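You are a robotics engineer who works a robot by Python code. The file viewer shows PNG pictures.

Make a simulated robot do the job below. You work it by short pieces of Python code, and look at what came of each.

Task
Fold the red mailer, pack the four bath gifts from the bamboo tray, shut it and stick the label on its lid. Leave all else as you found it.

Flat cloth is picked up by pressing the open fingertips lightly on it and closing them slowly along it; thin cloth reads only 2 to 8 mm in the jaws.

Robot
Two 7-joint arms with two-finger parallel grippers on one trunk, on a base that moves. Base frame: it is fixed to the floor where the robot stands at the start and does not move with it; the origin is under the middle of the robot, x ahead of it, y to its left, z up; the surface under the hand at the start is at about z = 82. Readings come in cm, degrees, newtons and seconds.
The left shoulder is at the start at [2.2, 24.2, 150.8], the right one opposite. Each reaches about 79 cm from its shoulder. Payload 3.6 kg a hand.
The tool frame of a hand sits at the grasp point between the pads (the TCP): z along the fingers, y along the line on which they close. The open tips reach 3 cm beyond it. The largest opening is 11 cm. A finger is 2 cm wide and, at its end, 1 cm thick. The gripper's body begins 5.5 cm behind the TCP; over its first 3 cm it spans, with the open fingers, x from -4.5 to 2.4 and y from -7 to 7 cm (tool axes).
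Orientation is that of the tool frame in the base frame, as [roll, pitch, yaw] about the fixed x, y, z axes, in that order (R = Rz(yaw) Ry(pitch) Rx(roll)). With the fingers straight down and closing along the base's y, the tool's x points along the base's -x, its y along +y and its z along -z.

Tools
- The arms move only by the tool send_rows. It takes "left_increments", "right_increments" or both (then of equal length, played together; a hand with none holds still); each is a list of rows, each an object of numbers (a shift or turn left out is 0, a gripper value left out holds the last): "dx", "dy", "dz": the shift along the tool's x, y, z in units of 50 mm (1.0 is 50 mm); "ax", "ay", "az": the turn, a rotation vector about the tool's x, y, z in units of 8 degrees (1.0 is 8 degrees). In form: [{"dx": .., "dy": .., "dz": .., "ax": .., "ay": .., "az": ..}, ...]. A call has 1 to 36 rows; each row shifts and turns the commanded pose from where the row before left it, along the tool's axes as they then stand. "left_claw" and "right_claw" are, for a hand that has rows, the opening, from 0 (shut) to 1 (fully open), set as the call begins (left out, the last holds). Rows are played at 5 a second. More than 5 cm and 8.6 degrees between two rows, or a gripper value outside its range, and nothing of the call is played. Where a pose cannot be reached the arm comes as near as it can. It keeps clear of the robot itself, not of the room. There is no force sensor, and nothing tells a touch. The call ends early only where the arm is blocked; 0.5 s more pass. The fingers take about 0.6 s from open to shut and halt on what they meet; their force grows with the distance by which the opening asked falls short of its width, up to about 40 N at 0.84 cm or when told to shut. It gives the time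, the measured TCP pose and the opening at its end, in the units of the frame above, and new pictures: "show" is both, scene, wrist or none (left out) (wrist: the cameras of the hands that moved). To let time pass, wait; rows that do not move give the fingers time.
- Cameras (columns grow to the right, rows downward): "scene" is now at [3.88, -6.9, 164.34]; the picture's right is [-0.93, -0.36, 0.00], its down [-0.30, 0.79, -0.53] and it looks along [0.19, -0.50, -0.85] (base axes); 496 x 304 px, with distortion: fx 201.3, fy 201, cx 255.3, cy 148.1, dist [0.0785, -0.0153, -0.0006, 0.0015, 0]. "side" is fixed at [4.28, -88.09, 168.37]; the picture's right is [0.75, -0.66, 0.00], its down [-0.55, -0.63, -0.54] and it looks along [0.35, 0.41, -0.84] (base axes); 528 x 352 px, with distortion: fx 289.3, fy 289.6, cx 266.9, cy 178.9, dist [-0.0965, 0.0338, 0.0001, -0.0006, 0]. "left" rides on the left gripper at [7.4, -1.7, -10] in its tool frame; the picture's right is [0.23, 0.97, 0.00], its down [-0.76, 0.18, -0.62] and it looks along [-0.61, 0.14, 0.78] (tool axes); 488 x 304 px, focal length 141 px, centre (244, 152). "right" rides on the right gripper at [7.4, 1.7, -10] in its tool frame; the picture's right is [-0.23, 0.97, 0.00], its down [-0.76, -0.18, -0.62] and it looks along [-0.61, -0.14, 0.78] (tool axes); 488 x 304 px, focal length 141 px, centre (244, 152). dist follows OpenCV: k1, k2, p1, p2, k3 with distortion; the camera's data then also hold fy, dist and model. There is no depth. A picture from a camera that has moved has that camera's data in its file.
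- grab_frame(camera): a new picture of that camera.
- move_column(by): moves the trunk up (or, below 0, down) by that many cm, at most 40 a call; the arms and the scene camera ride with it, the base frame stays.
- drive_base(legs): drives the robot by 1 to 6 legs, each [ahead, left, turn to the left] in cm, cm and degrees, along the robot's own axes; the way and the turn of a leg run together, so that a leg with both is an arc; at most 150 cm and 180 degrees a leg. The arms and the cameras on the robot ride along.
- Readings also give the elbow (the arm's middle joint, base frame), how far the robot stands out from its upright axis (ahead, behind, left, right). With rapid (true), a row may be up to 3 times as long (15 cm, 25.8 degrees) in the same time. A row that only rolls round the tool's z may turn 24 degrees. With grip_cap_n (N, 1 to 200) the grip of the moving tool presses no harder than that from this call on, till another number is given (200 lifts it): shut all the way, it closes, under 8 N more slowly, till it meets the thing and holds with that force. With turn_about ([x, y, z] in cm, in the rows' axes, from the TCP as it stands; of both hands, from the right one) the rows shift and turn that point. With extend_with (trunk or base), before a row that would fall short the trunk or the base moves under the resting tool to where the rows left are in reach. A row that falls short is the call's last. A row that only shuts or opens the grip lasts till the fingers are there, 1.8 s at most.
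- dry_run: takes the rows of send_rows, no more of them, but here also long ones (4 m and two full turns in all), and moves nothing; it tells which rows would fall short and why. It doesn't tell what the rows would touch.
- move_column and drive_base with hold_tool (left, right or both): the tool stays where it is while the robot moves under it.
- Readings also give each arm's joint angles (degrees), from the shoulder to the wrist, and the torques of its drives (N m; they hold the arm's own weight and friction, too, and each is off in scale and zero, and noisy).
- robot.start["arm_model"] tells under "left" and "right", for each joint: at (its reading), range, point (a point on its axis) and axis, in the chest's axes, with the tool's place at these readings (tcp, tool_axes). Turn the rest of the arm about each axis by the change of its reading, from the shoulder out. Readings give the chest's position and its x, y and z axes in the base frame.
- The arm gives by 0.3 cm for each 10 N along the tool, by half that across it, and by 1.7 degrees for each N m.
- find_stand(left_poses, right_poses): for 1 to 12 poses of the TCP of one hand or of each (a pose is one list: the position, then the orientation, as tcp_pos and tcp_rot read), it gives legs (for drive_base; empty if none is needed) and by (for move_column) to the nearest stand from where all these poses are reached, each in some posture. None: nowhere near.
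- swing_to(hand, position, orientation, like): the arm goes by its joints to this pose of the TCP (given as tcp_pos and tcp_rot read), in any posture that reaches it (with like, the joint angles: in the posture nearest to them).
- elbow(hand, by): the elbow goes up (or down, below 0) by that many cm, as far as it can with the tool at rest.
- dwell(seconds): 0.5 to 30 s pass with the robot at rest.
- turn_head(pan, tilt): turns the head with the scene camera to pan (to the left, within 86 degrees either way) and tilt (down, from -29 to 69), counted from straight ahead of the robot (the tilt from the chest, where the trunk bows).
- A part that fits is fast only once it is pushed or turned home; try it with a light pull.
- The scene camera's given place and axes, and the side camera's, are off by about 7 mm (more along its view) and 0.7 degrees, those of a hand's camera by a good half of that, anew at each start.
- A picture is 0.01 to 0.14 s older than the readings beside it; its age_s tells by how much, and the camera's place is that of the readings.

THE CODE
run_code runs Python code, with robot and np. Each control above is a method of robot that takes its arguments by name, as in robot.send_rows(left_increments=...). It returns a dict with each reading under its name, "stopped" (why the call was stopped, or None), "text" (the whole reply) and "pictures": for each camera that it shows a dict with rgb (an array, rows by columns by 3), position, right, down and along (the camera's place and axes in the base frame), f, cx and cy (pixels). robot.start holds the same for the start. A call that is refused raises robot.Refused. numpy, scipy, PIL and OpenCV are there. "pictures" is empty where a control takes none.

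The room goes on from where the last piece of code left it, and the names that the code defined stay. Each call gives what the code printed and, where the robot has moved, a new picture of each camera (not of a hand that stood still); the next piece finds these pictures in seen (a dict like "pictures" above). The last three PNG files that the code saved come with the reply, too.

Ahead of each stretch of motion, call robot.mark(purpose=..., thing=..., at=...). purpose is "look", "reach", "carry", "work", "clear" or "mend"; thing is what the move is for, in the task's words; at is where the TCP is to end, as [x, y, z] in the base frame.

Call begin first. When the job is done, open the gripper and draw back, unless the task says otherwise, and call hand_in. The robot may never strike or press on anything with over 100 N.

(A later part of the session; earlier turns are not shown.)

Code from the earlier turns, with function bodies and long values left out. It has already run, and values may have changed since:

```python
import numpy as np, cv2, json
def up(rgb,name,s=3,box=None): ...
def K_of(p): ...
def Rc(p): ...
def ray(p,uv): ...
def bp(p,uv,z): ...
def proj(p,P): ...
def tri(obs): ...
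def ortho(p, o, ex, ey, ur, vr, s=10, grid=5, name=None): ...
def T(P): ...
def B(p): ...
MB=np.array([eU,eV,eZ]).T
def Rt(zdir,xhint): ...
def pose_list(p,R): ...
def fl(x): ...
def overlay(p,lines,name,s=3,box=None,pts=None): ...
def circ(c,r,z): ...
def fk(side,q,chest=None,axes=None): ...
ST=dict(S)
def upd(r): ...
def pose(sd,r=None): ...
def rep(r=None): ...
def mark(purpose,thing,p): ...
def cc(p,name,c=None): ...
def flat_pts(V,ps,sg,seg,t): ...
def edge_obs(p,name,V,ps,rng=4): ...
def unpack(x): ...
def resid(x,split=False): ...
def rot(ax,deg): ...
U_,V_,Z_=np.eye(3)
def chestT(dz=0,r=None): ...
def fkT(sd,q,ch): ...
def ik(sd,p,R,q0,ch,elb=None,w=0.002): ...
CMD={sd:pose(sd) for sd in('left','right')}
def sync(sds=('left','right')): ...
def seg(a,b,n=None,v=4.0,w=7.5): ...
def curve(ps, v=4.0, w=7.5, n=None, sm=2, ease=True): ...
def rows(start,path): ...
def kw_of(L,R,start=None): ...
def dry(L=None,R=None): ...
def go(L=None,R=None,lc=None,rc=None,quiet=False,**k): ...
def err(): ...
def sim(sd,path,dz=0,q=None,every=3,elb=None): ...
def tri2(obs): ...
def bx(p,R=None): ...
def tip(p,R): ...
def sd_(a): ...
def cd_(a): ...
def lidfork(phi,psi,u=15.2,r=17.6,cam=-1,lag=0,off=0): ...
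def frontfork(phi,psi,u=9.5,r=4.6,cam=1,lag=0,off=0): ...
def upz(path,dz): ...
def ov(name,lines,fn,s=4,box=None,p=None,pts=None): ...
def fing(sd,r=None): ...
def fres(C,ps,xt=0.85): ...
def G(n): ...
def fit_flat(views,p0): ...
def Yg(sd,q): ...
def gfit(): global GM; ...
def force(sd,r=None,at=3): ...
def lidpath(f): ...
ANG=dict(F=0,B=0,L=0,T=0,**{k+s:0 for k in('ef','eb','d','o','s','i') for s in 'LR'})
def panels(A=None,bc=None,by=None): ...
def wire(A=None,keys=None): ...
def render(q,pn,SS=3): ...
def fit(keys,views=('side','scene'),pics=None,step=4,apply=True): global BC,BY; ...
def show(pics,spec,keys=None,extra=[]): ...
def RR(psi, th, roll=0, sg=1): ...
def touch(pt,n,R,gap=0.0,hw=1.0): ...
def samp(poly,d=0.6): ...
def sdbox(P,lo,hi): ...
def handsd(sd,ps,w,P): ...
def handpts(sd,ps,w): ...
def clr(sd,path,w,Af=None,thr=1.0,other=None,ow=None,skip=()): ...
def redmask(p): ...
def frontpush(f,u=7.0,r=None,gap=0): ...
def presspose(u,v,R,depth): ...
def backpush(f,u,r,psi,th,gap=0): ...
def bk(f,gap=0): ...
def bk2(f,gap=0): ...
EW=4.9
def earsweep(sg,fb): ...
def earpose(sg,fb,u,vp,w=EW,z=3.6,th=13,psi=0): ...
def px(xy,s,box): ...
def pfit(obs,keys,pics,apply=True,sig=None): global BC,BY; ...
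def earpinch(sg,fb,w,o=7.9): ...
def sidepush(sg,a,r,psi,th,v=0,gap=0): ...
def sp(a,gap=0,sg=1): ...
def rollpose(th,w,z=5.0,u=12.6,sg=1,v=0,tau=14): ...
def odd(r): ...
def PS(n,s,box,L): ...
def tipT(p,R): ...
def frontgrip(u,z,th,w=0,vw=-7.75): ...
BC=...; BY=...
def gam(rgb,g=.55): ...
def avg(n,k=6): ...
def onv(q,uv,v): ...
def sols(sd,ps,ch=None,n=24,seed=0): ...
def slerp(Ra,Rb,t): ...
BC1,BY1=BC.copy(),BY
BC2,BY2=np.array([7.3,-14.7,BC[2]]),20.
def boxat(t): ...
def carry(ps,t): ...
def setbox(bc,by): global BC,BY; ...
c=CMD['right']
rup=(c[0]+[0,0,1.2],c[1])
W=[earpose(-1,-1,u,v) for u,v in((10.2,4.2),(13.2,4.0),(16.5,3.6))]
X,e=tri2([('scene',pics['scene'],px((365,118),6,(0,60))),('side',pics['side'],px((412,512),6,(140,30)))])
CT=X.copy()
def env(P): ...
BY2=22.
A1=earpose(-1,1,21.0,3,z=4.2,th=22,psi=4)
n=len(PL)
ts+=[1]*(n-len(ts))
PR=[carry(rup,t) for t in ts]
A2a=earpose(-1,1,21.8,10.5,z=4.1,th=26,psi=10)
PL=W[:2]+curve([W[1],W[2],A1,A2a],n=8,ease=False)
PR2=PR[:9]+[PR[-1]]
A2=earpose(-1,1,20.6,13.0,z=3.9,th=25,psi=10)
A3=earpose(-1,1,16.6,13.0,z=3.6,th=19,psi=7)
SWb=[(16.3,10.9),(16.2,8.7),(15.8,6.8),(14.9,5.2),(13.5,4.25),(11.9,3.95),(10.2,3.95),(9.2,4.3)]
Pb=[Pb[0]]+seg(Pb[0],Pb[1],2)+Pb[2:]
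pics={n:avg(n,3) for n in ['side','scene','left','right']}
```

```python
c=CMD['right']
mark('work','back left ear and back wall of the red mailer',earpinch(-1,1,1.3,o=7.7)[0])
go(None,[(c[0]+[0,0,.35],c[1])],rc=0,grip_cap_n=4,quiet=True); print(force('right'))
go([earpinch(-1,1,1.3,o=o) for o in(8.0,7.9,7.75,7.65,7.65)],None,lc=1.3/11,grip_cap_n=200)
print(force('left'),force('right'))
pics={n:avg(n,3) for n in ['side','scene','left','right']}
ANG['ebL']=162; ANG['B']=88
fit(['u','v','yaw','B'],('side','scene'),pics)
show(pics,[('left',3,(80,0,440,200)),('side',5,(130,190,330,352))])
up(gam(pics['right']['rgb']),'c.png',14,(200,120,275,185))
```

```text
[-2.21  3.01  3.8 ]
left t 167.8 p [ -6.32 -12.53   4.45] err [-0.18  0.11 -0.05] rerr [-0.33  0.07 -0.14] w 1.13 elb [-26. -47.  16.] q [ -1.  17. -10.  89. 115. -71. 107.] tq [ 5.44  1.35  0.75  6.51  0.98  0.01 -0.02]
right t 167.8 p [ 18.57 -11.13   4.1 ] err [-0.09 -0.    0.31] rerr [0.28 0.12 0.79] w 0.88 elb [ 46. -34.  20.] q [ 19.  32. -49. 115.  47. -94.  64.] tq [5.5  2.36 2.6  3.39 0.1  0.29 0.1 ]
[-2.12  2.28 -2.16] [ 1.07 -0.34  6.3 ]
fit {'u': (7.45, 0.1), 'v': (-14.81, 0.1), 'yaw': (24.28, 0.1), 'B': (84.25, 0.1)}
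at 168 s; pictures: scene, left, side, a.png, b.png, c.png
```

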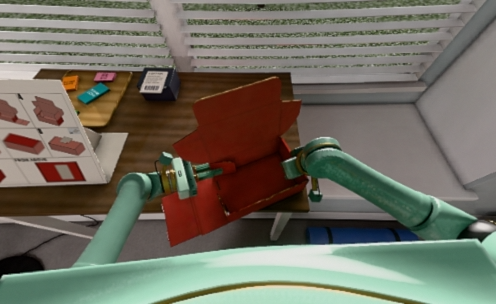

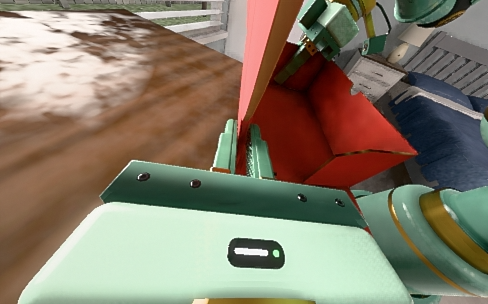

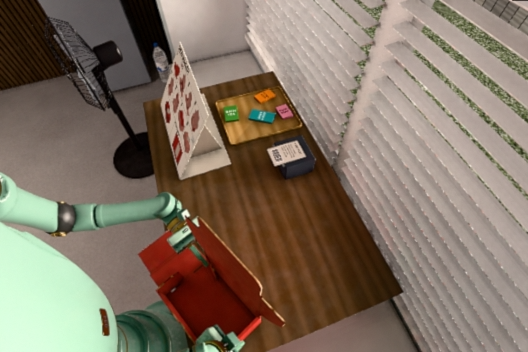

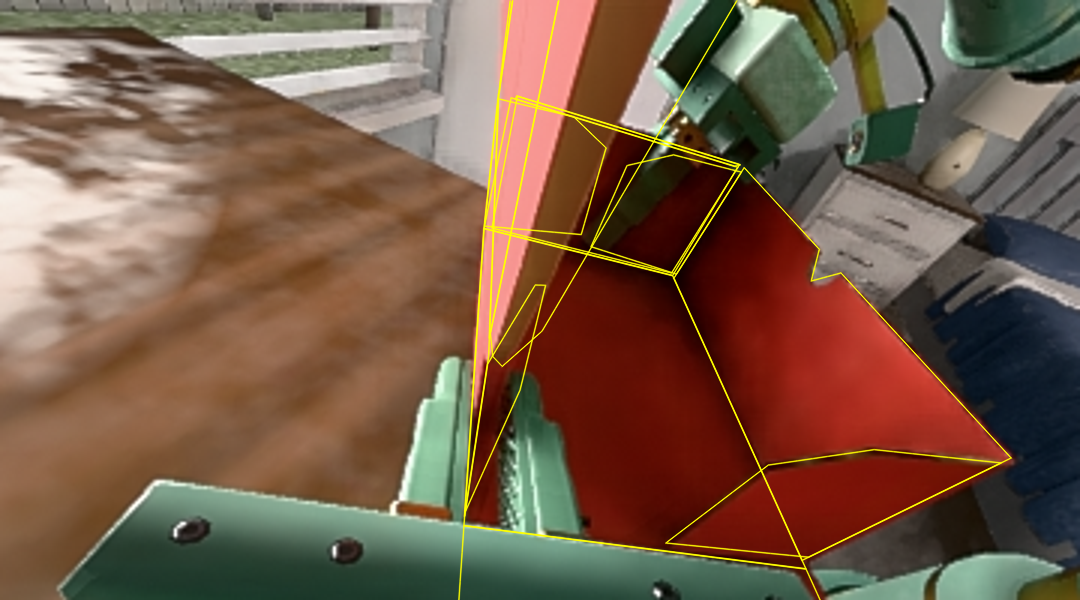

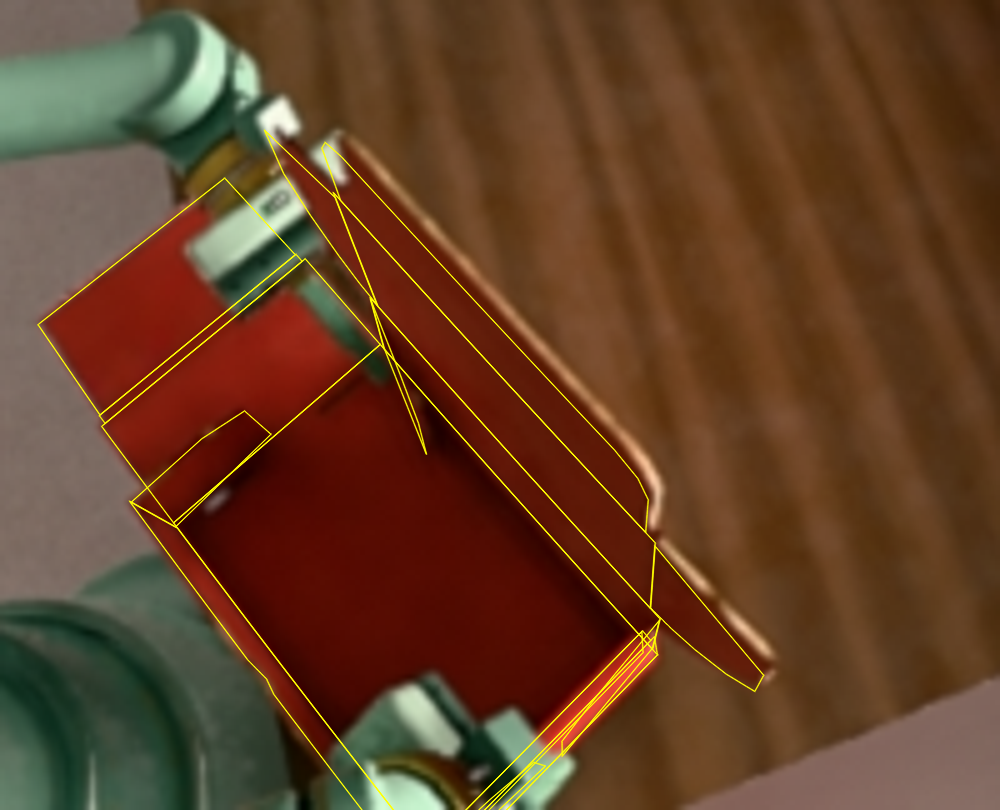

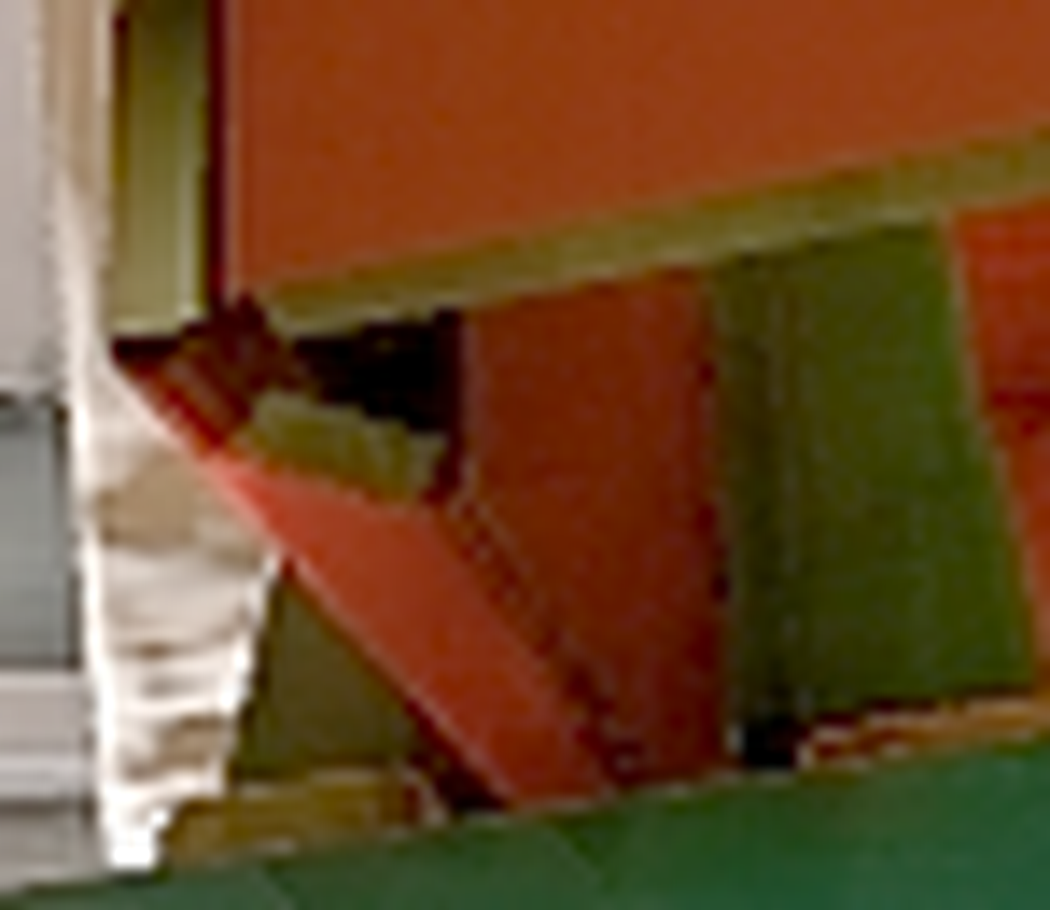

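```python
t=earpinch(-1,1,0.7,o=7.8); print(t[0],CMD['left'][0])
mark('work','back wall of the red mailer',t[0])
go([t]*3,None,lc=0,grip_cap_n=25,quiet=True); print(ST['left_gripper_width'],force('left'))
go([(t[0]-[0,0,d],t[1]) for d in(.4,.8,.8)],None)
print(force('left'),force('right'))
pics={n:avg(n,3) for n in ['side','scene','left','right']}
ANG['ebL']=172; ANG['B']=88
fit(['u','v','yaw','B'],('side','scene'),pics)
show(pics,[('left',3,(80,0,440,200)),('side',5,(130,190,330,352))])
up(gam(pics['right']['rgb']),'c.png',14,(200,120,275,185))
```

```text
[ -6.21 -12.8    4.5 ] [ -6.14 -12.64   4.5 ]
0.66 [ 1.51 -1.2  -1.44]
left t 169.1 p [ -6.29 -12.78   4.45] err [-0.08  0.02  0.75] rerr [-0.38 -0.84 -0.8 ] w 0.66 elb [-25. -48.  16.] q [ -1.  16.  -9.  89. 115. -72. 107.] tq [ 1.46  4.23  2.1  -1.31 -2.96  0.33 -0.25]
right t 169.1 p [ 18.57 -11.15   4.1 ] err [-0.1  -0.02  0.31] rerr [0.15 0.16 1.03] w 0.88 elb [ 46. -34.  20.] q [ 19.  32. -49. 115.  47. -94.  64.] tq [ 5.12  1.89  2.26  2.81  0.46 -0.2   0.31]
[-0.01 -6.21 19.41] [-0.04  1.35  6.8 ]
fit {'u': (7.45, 0.1), 'v': (-14.9, 0.1), 'yaw': (24.77, 0.1), 'B': (87.34, 0.1)}
at 169 s; pictures: scene, left, side, a.png, b.png, c.png
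```

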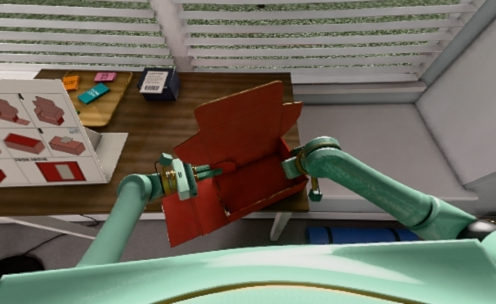

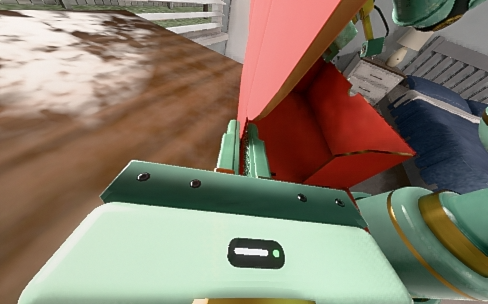

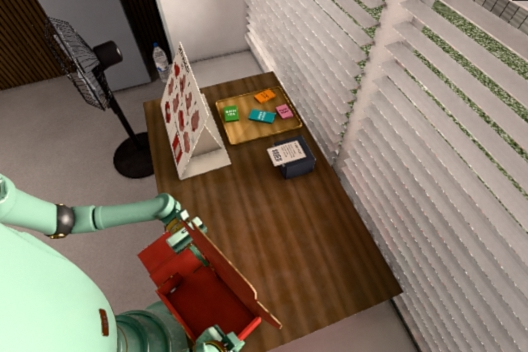

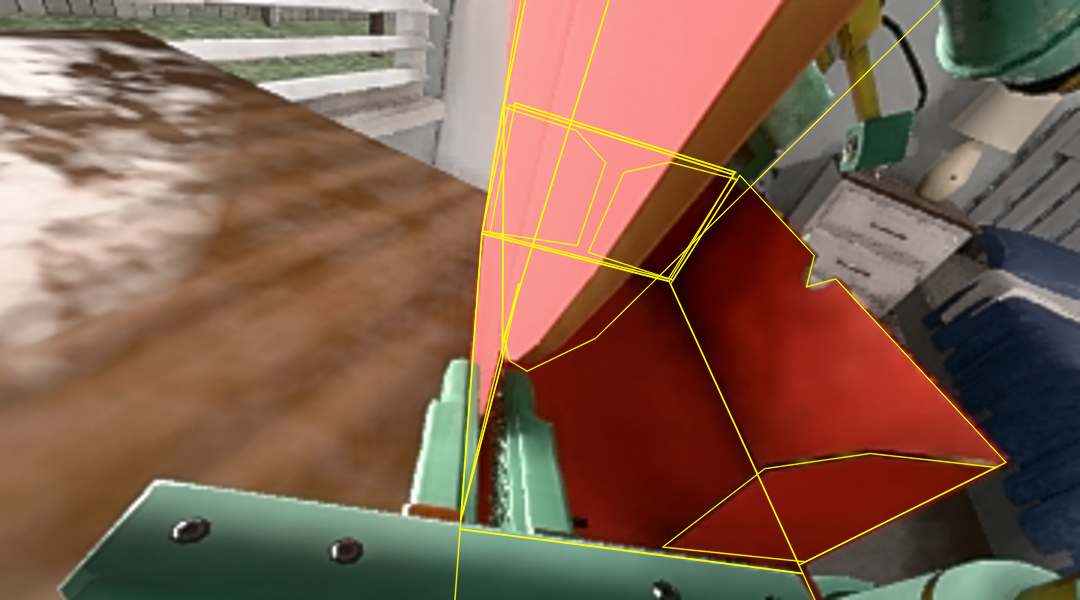

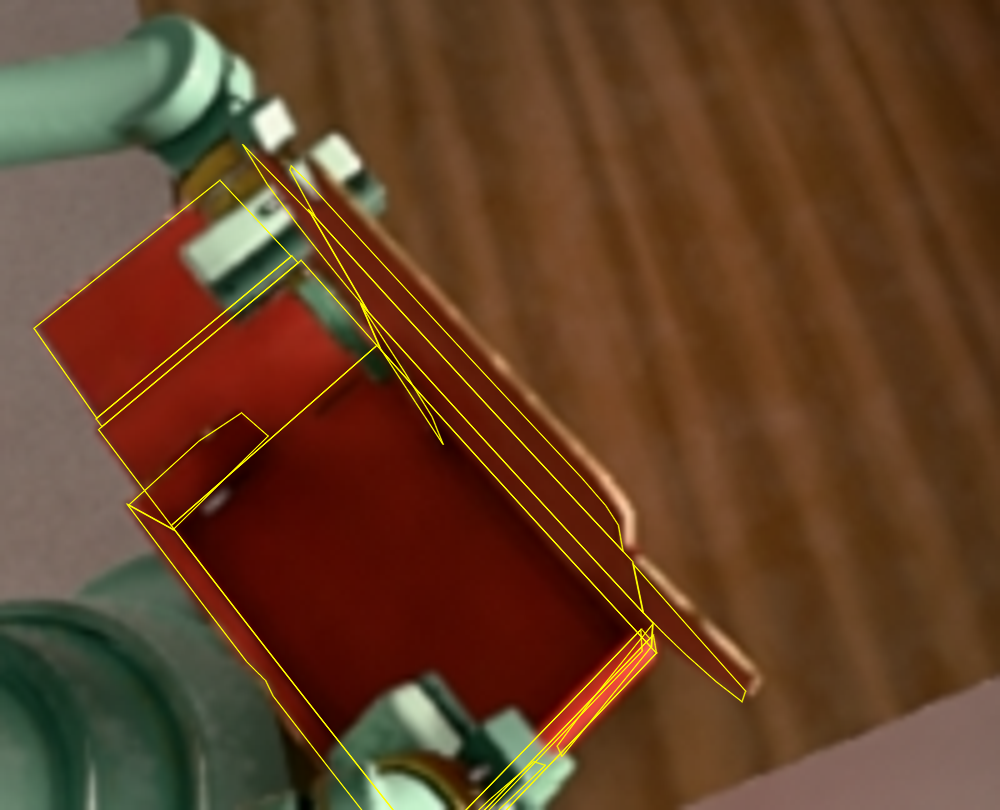

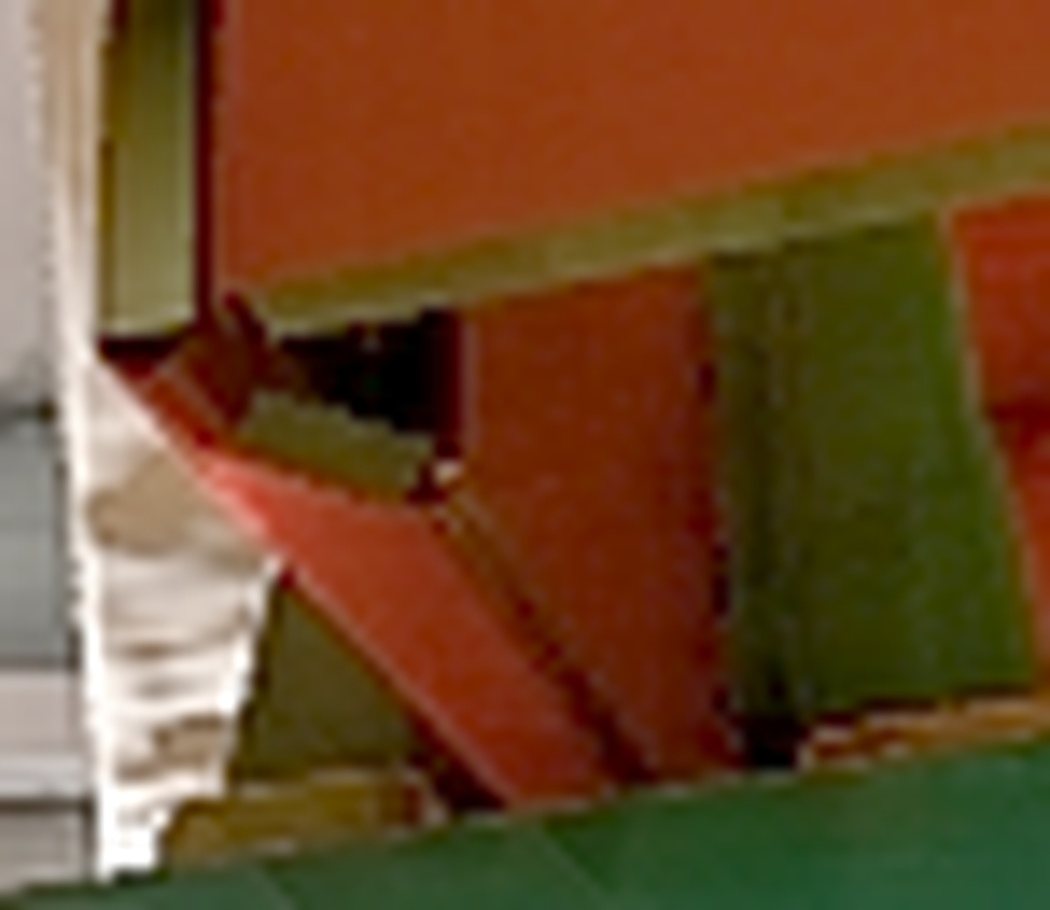

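```python
l=CMD['left']; Q=rot(Z_,BY); l2=(l[0]-.15*Q[:,1],rot(Q[:,0],1.5)@l[1])
c=CMD['right']
go([l2],None,quiet=True)
mark('work','top of the right side wall of the red mailer (tabs into slots)',c[0]-[0,0,.3])
go(None,[(c[0]-[0,0,d],c[1]) for d in(.4,.8,1.15,1.15)])
print(force('left'),force('right'))
pics={n:avg(n,3) for n in ['side','scene','left','right']}
fit(['u','v','yaw','B'],('side','scene'),pics)
p,R=pose('right'); Q=rot(Z_,-BY); print('tip',Q@(p+3*R[:,2]-BC),'palm edge',Q@(p-5.5*R[:,2]+2.4*R[:,0]-BC))
up(gam(pics['right']['rgb']),'c.png',14,(200,120,275,185))
```

```text
left t 170.5 p [ -6.26 -12.94   4.33] err [-0.11 -0.01  0.63] rerr [ 0.22 -1.08 -0.74] w 0.65 elb [-25. -48.  16.] q [ -2.  15.  -8.  89. 115. -71. 104.] tq [-0.21  4.8   1.44 -0.53 -2.64 -0.08 -0.04]
right t 170.5 p [ 18.63 -11.14   4.09] err [-0.04 -0.01  1.45] rerr [0.24 0.2  1.13] w 0.9 elb [ 45. -35.  20.] q [ 19.  32. -49. 114.  47. -94.  63.] tq [-2.66  3.69 -3.   -3.29  1.31 -0.07  0.32]
[ 1.22 -1.43 16.74] [ 3.43 -0.75 30.18]
fit {'u': (7.44, 0.1), 'v': (-14.92, 0.1), 'yaw': (24.86, 0.1), 'B': (89.95, 0.1)}
tip [11.76 -0.09  1.1 ] palm edge [11.63 -5.66  7.96]
at 171 s; pictures: scene, left, side, c.png
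```

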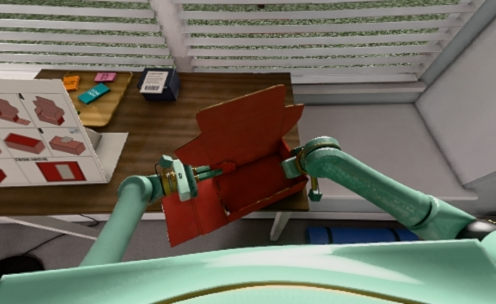

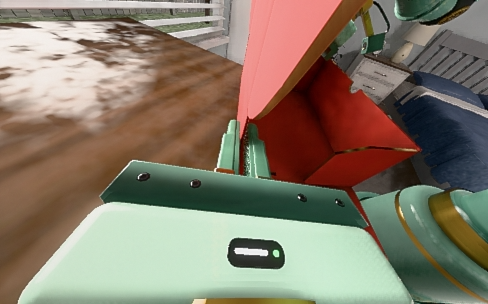

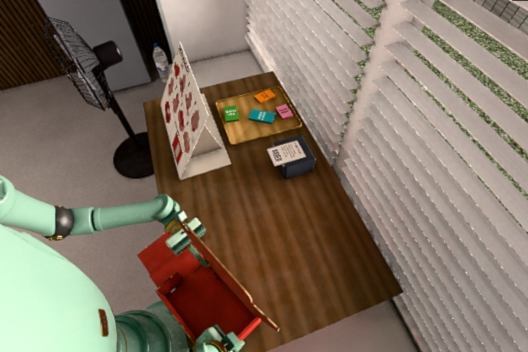

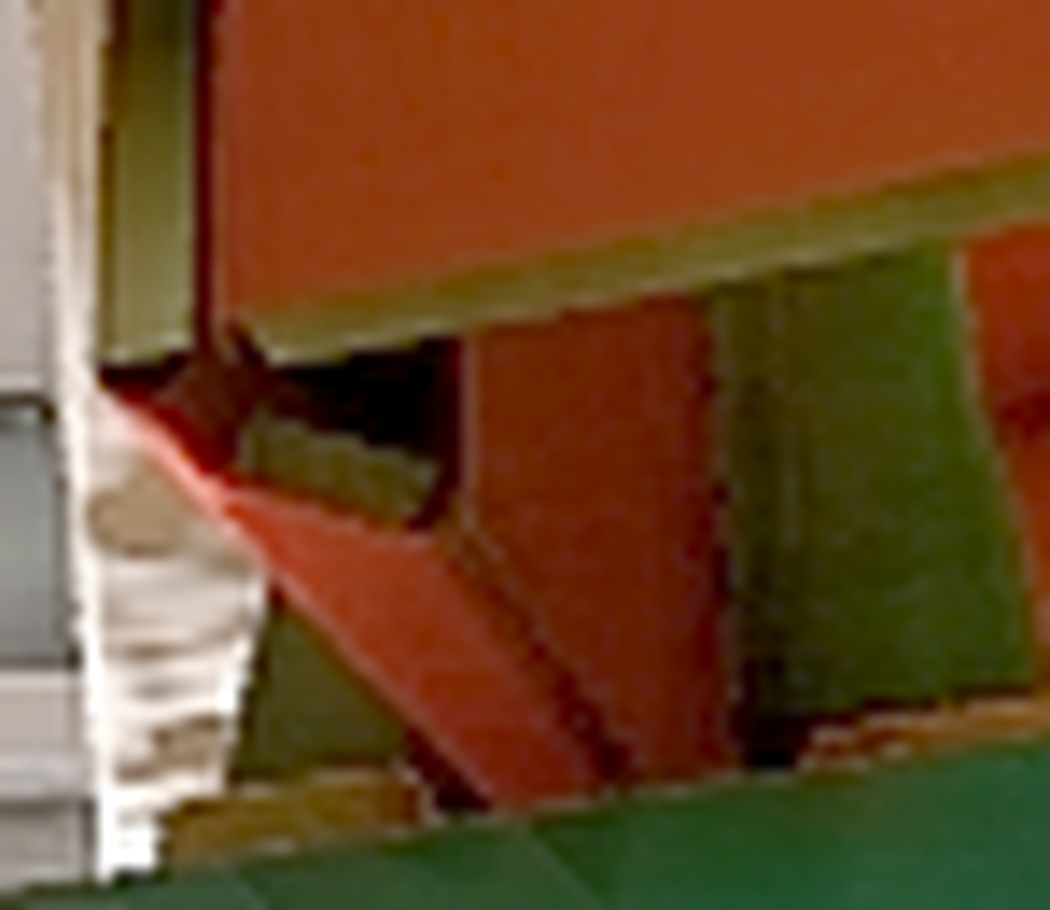

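```python
pr=avg('right',10); q=cc(pr,'right'); p,R=pose('right'); print('cam in tool',R.T@(T(q['position'])-p))
def tl(x,y,z): return p+R@np.array([x,y,z])
h=.45
L=[np.array([tl(2.4,-7,-5.5),tl(2.4,7,-5.5)]),np.array([tl(2.4,h,-5.5),tl(1,h,-5.5),tl(1,h,3),tl(1,h+1,3)]),np.array([tl(2.4,-h,-5.5),tl(1,-h,-5.5),tl(1,-h,3),tl(1,-h-1,3)]),np.array([tl(2.4,h,-5.5),tl(4.4,h,-4.65)]),np.array([tl(2.4,h,-5.0),tl(4.4,h,-4.15)])]
pg=dict(pr); pg['rgb']=gam(pr['rgb'])
ov('right',L,'a.png',12,(200,120,290,195),pg)
up(pg['rgb'],'b.png',3,(100,0,460,240))
def ony(uv,y):
    r=R.T@(MB.T@ray(q,np.array(uv,float))[0]); o=R.T@(T(q['position'])-p); return o+r*(y-o[1])/r[1]
for xy in((465,505),(550,660),(650,785)): print(ony(px(xy,14,(200,120)),h))
```

```text
cam in tool [  7.37   1.58 -10.23]
[ 4.38  0.45 -6.5 ]
[ 3.57  0.45 -6.25]
[ 2.27  0.45 -5.58]
at 171 s; pictures: a.png, b.png
```

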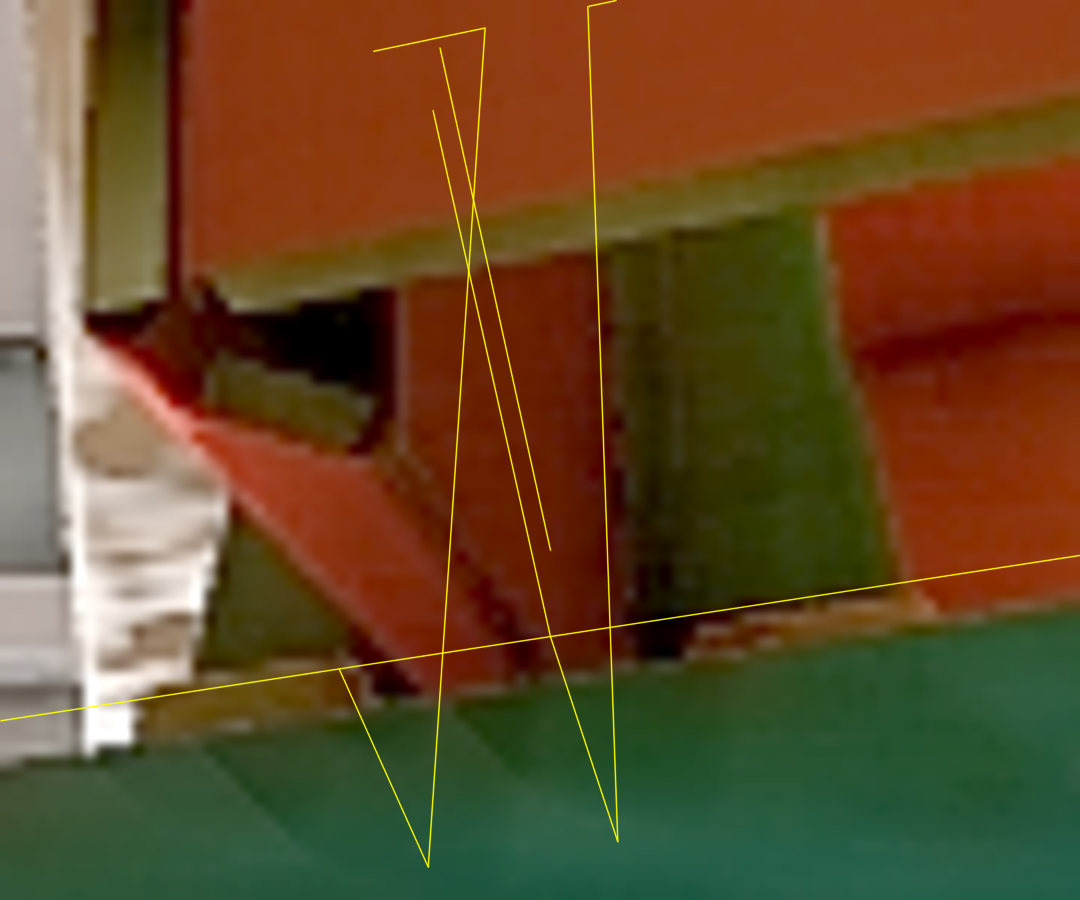

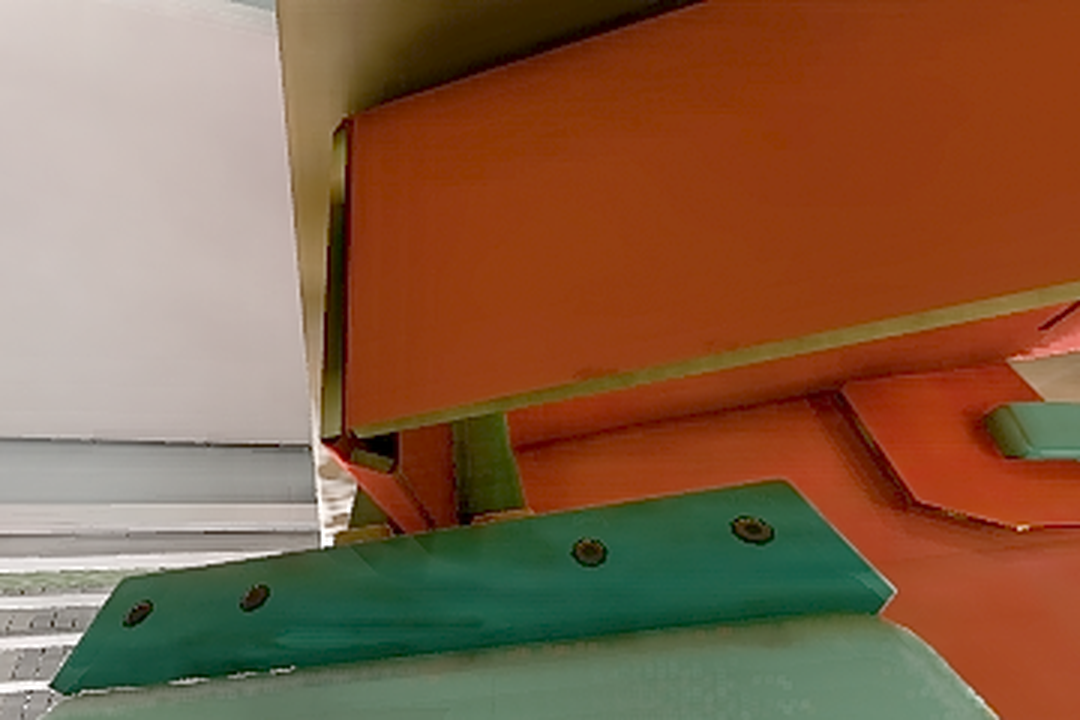

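```python
go(None,[CMD['right']]*3,rc=1.3/11,grip_cap_n=200)
print(force('left'),force('right'))
pics={n:avg(n,3) for n in ['side','scene','left','right']}
p,R=pose('right'); Q=rot(Z_,-BY); print('tip',Q@(p+3*R[:,2]-BC),'palm edge',Q@(p-5.5*R[:,2]+2.4*R[:,0]-BC))
up(gam(pics['right']['rgb']),'c.png',14,(200,120,275,185))
```

```text
left t 171.5 p [ -6.25 -12.95   4.33] err [-0.11 -0.02  0.63] rerr [ 0.25 -0.97 -0.85] w 0.62 elb [-25. -48.  16.] q [ -2.  15.  -8.  89. 115. -71. 104.] tq [ 0.84  4.66  1.86 -0.98 -2.56  0.11 -0.04]
right t 171.5 p [ 18.72 -11.24   3.63] err [ 0.05 -0.11  0.99] rerr [-0.94 -0.09  0.51] w 1.3 elb [ 45. -34.  20.] q [ 19.  32. -49. 114.  48. -95.  64.] tq [ 1.39  2.2  -0.83 -0.91  0.52 -0.01  0.08]
[ 1.14 -3.31 17.29] [ 3.24 -2.38 22.18]
tip [11.8  -0.27  0.62] palm edge [11.65 -5.69  7.59]
at 172 s; pictures: scene, right, side, c.png
```

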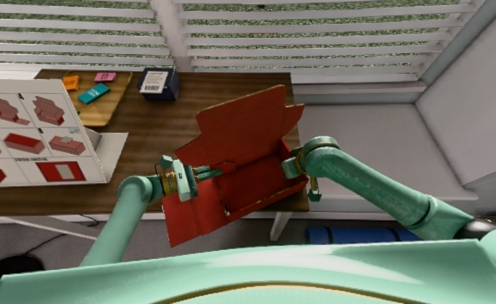

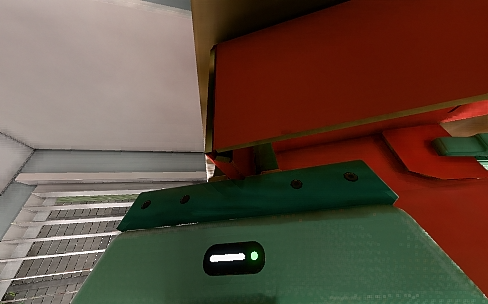

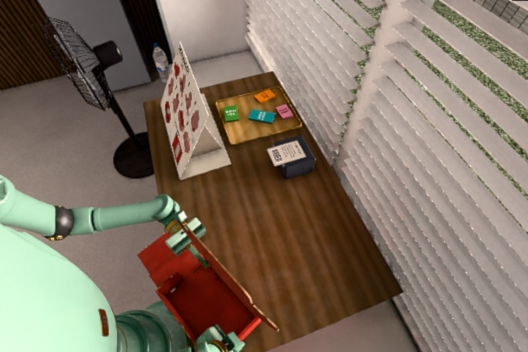

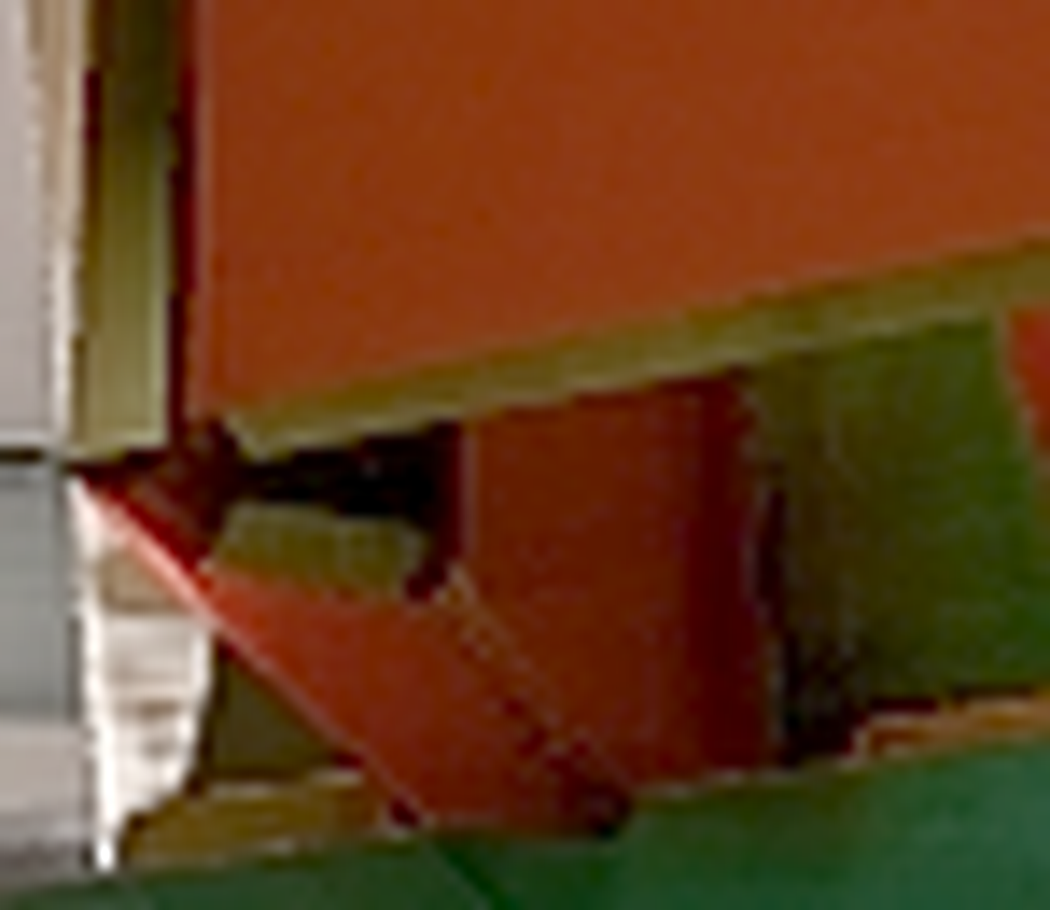

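```python
c=CMD['right']; Q=rot(Z_,BY); pe=c[0]-5.5*c[1][:,2]+2.4*c[1][:,0]
def about(ps,pt,ax,ang,d=(0,0,0)): 
    Qd=rot(ax,ang); return (pt+Qd@(ps[0]-pt)+np.array(d,float),Qd@ps[1])
P7=[about(c,pe,Q[:,0],a,(0,0,-d)) for a,d in((3,.1),(6,.3),(6,.55),(6,.55))]
go(None,P7)
print(force('left'),force('right'))
pics={n:avg(n,3) for n in ['side','scene','left','right']}
p,R=pose('right'); Q=rot(Z_,-BY); print('tip',Q@(p+3*R[:,2]-BC),'palm edge',Q@(p-5.5*R[:,2]+2.4*R[:,0]-BC))
up(gam(pics['right']['rgb']),'c.png',14,(195,135,270,200))
q=cc(pics['right'],'right'); Q=rot(Z_,BY)
```

```text
left t 172.4 p [ -6.25 -12.97   4.33] err [-0.1  -0.04  0.63] rerr [ 0.34 -0.83 -0.56] w 0.62 elb [-25. -48.  16.] q [ -2.  15.  -8.  89. 115. -71. 104.] tq [ 0.17  4.92  2.11 -0.38 -2.36  0.11  0.01]
right t 172.4 p [ 18.51 -10.9    4.09] err [ 0.01 -0.14  1.52] rerr [-1.29 -0.54  0.63] w 1.3 elb [ 46. -35.  20.] q [ 17.  33. -50. 115.  41. -88.  62.] tq [-3.5   3.09 -3.2  -3.84  1.12 -0.23  0.03]
[ 2.49 -1.62 15.56] [ 4.37 -2.65 31.61]
tip [11.76  0.38  1.2 ] palm edge [11.59 -5.68  7.62]
at 172 s; pictures: scene, right, side, c.png
```

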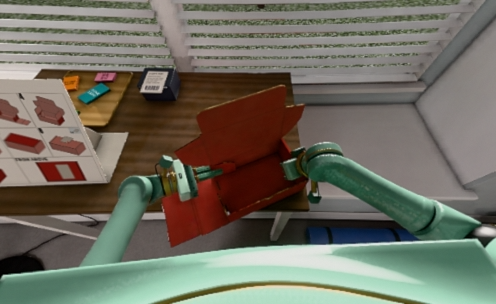

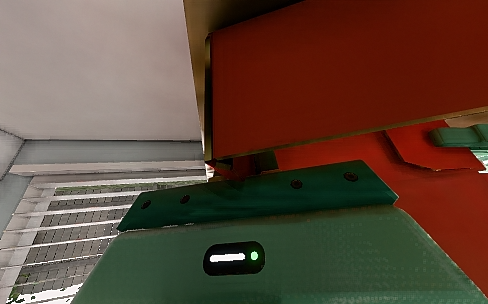

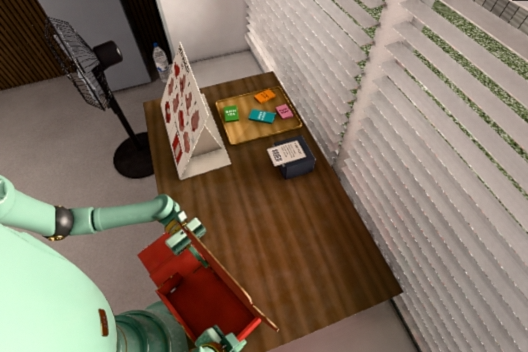

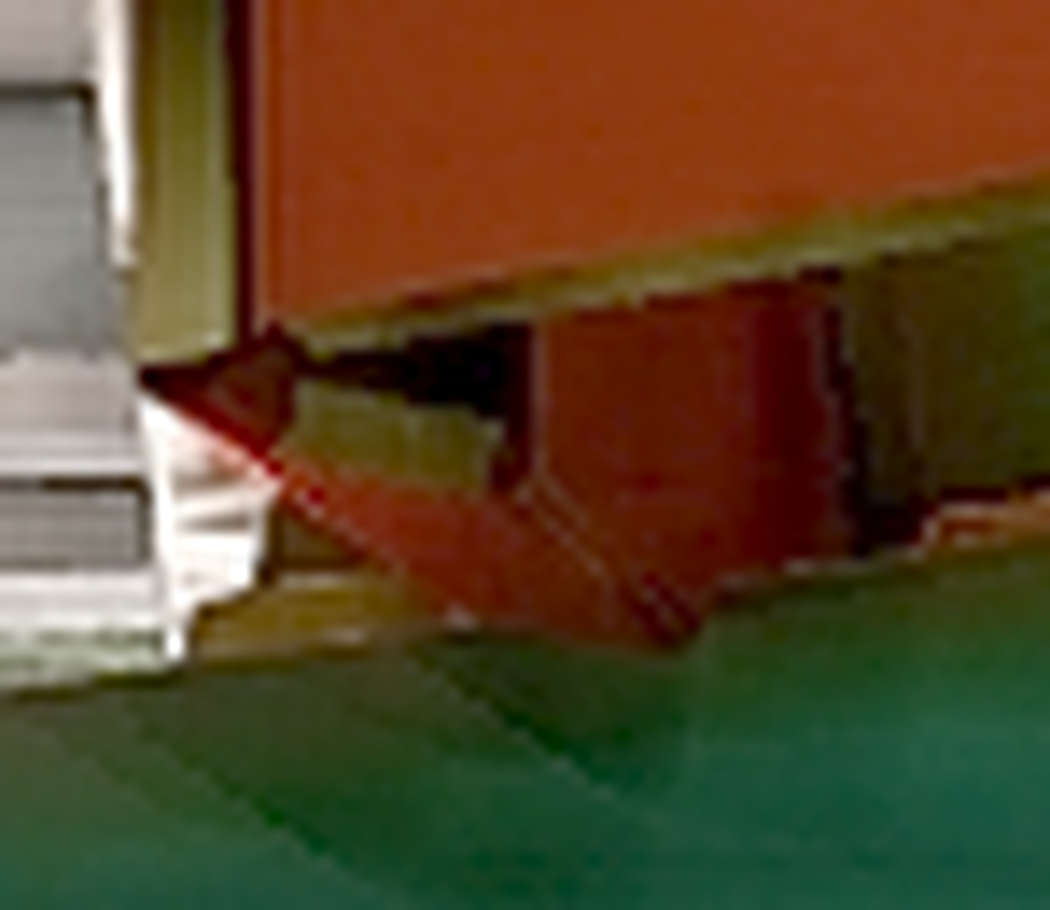

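```python
l=CMD['left']; lu=(l[0]+[0,0,.75],l[1])
W=[lu,earpose(-1,1,9.8,4.6,z=3.7),earpose(-1,1,12.6,4.0,z=3.8),earpose(-1,1,15,3.2,z=4.0),earpose(-1,1,15.4,.6,z=4.4,th=12),earpose(-1,1,15.4,-1.5,z=4.6,th=11)]
mark('clear','back left ear of the red mailer',W[-1][0])
go(W,None,lc=4.4/11,grip_cap_n=200)
print(force('left'),force('right'))
pics={n:avg(n,6) for n in ['side','scene','left','right']}
ANG.update(ebL=92,B=86)
fit(['u','v','yaw','B','F'],('side','scene'),pics)
show(pics,[('left',3,(80,0,440,200)),('side',5,(130,190,330,352))])
up(gam(pics['left']['rgb']),'c.png',10,(200,10,310,90))
```

```text
left t 174.8 p [ -9.5  -21.76   5.55] err [0.1  0.   0.15] rerr [-0.15  0.04 -0.25] w 4.43 elb [-27. -57.  18.] q [-19.  20.  -2. 102. 122. -72. 102.] tq [2.35 3.49 2.12 5.67 0.94 0.25 0.03]
right t 174.8 p [ 18.5  -10.92   4.06] err [ 0.01 -0.16  1.49] rerr [-1.51 -0.53  0.57] w 1.3 elb [ 46. -35.  20.] q [ 17.  33. -50. 115.  42. -88.  63.] tq [-1.12  3.59 -2.09 -3.98  0.67 -0.12 -0.02]
[ 0.59  0.92 -1.8 ] [ 4.64 -6.2  31.58]
fit {'u': (7.51, 0.1), 'v': (-14.85, 0.1), 'yaw': (24.64, 0.1), 'B': (88.21, 0.0), 'F': (88.14, 0.3)}
at 175 s; pictures: scene, left, side, a.png, b.png, c.png
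```

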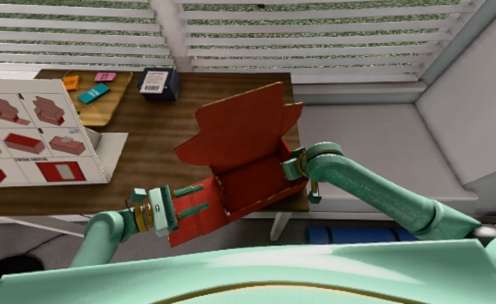

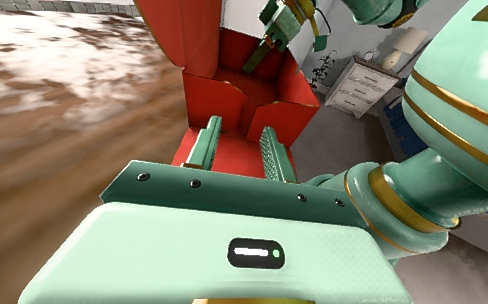

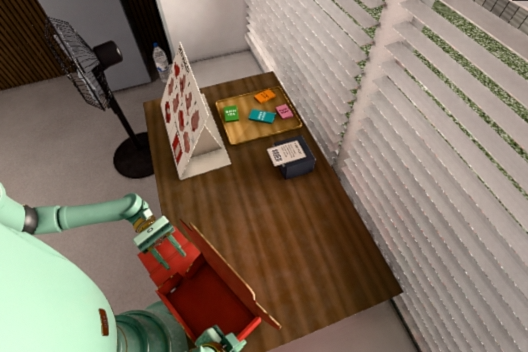

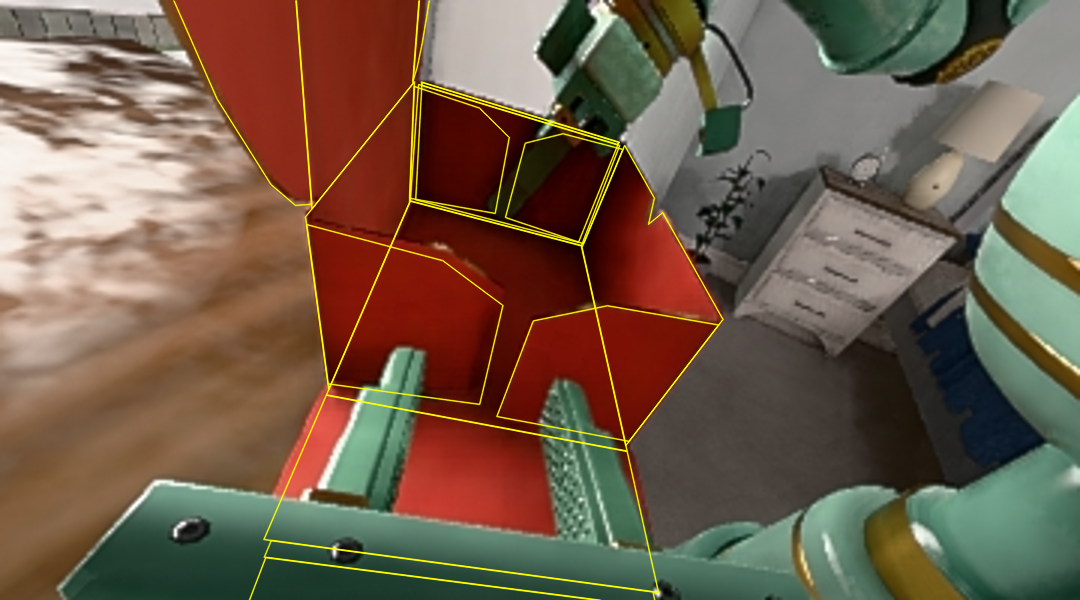

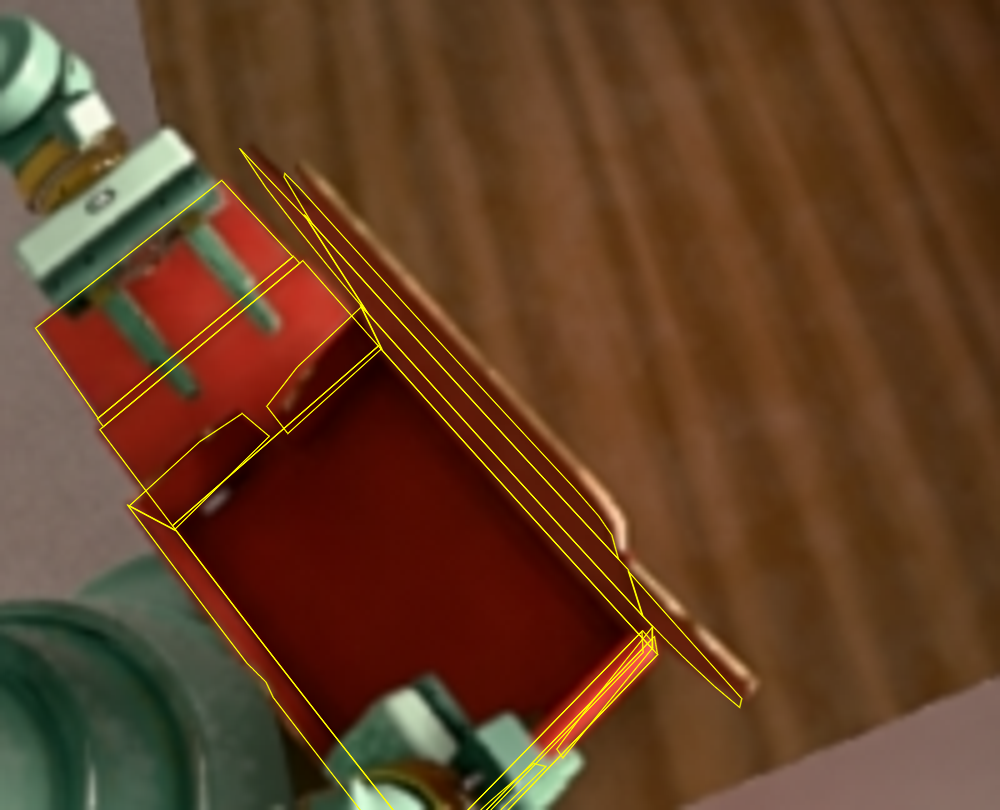

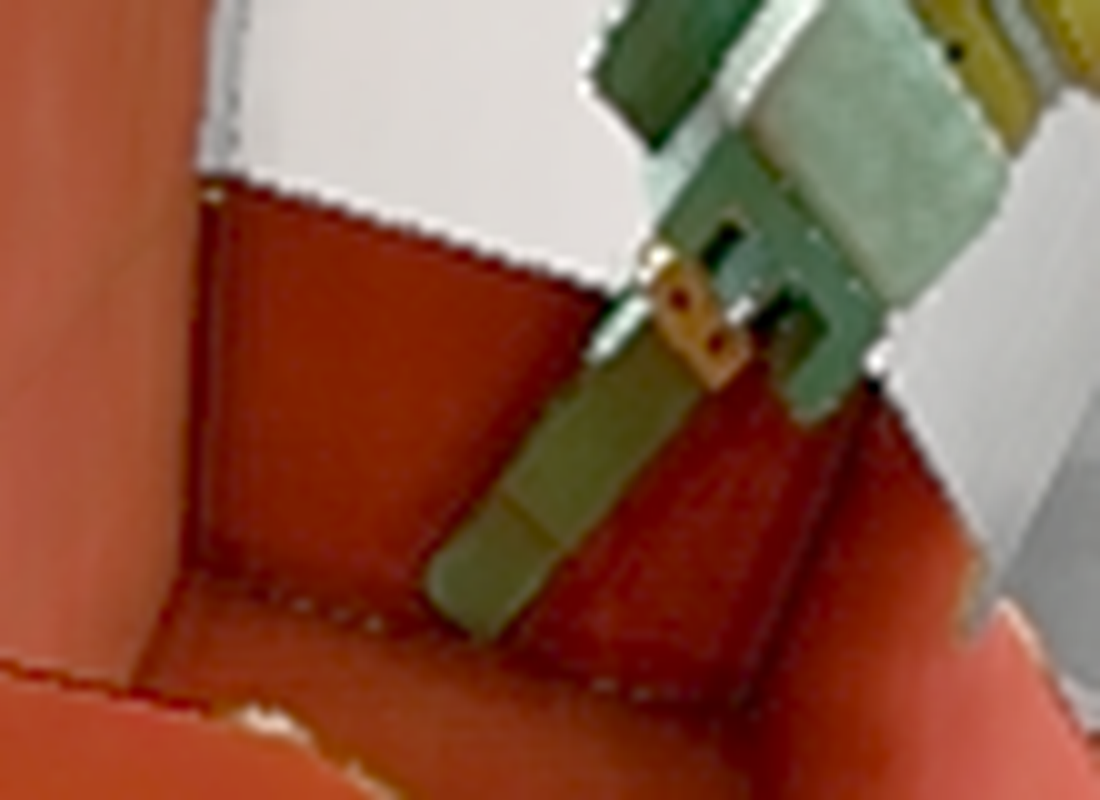

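```python
c=CMD['right']; Q=rot(Z_,BY); p,R=pose('right'); pe=c[0]-5.5*c[1][:,2]+2.4*c[1][:,0]
tgt=rollpose(90,0,z=1.7,u=11.78,v=0,tau=14)
mark('work','right side wall of the red mailer (check that the tabs hold)',tgt[0])
P8=[(c[0]+[0,0,1.0],c[1]),(c[0]+[0,0,2.0],c[1])]; P8+=seg(P8[-1],tgt,2)
go(None,P8,rc=2.6/11)
print(force('right'))
pics={n:avg(n,6) for n in ['side','scene','left','right']}
fit(['u','v','yaw','B','F'],('side','scene'),pics)
up(gam(pics['right']['rgb']),'a.png',8,(165,60,305,185))
up(gam(pics['left']['rgb']),'c.png',10,(200,10,310,90))
```

```text
left t 176.1 p [ -9.59 -21.62   5.52] err [0.01 0.14 0.12] rerr [-0.2   0.02 -0.14] w 4.43 elb [-27. -57.  18.] q [-19.  20.  -2. 102. 122. -72. 102.] tq [ 2.37  2.91  2.18  5.54  1.    0.12 -0.04]
right t 176.1 p [ 18.4  -10.55   4.87] err [-0.12  0.05  0.03] rerr [0.31 0.04 0.04] w 2.6 elb [ 43. -32.  20.] q [  25.   29.  -49.  111.   62. -108.   67.] tq [ 9.87  0.47  4.33  4.61 -0.09 -0.05 -0.04]
[ 0.09 -0.28 -0.19]
fit {'u': (8.24, 0.1), 'v': (-14.48, 0.1), 'yaw': (25.19, 0.1), 'B': (86.71, 0.1), 'F': (88.83, 0.4)}
at 176 s; pictures: scene, right, side, a.png, c.png
```

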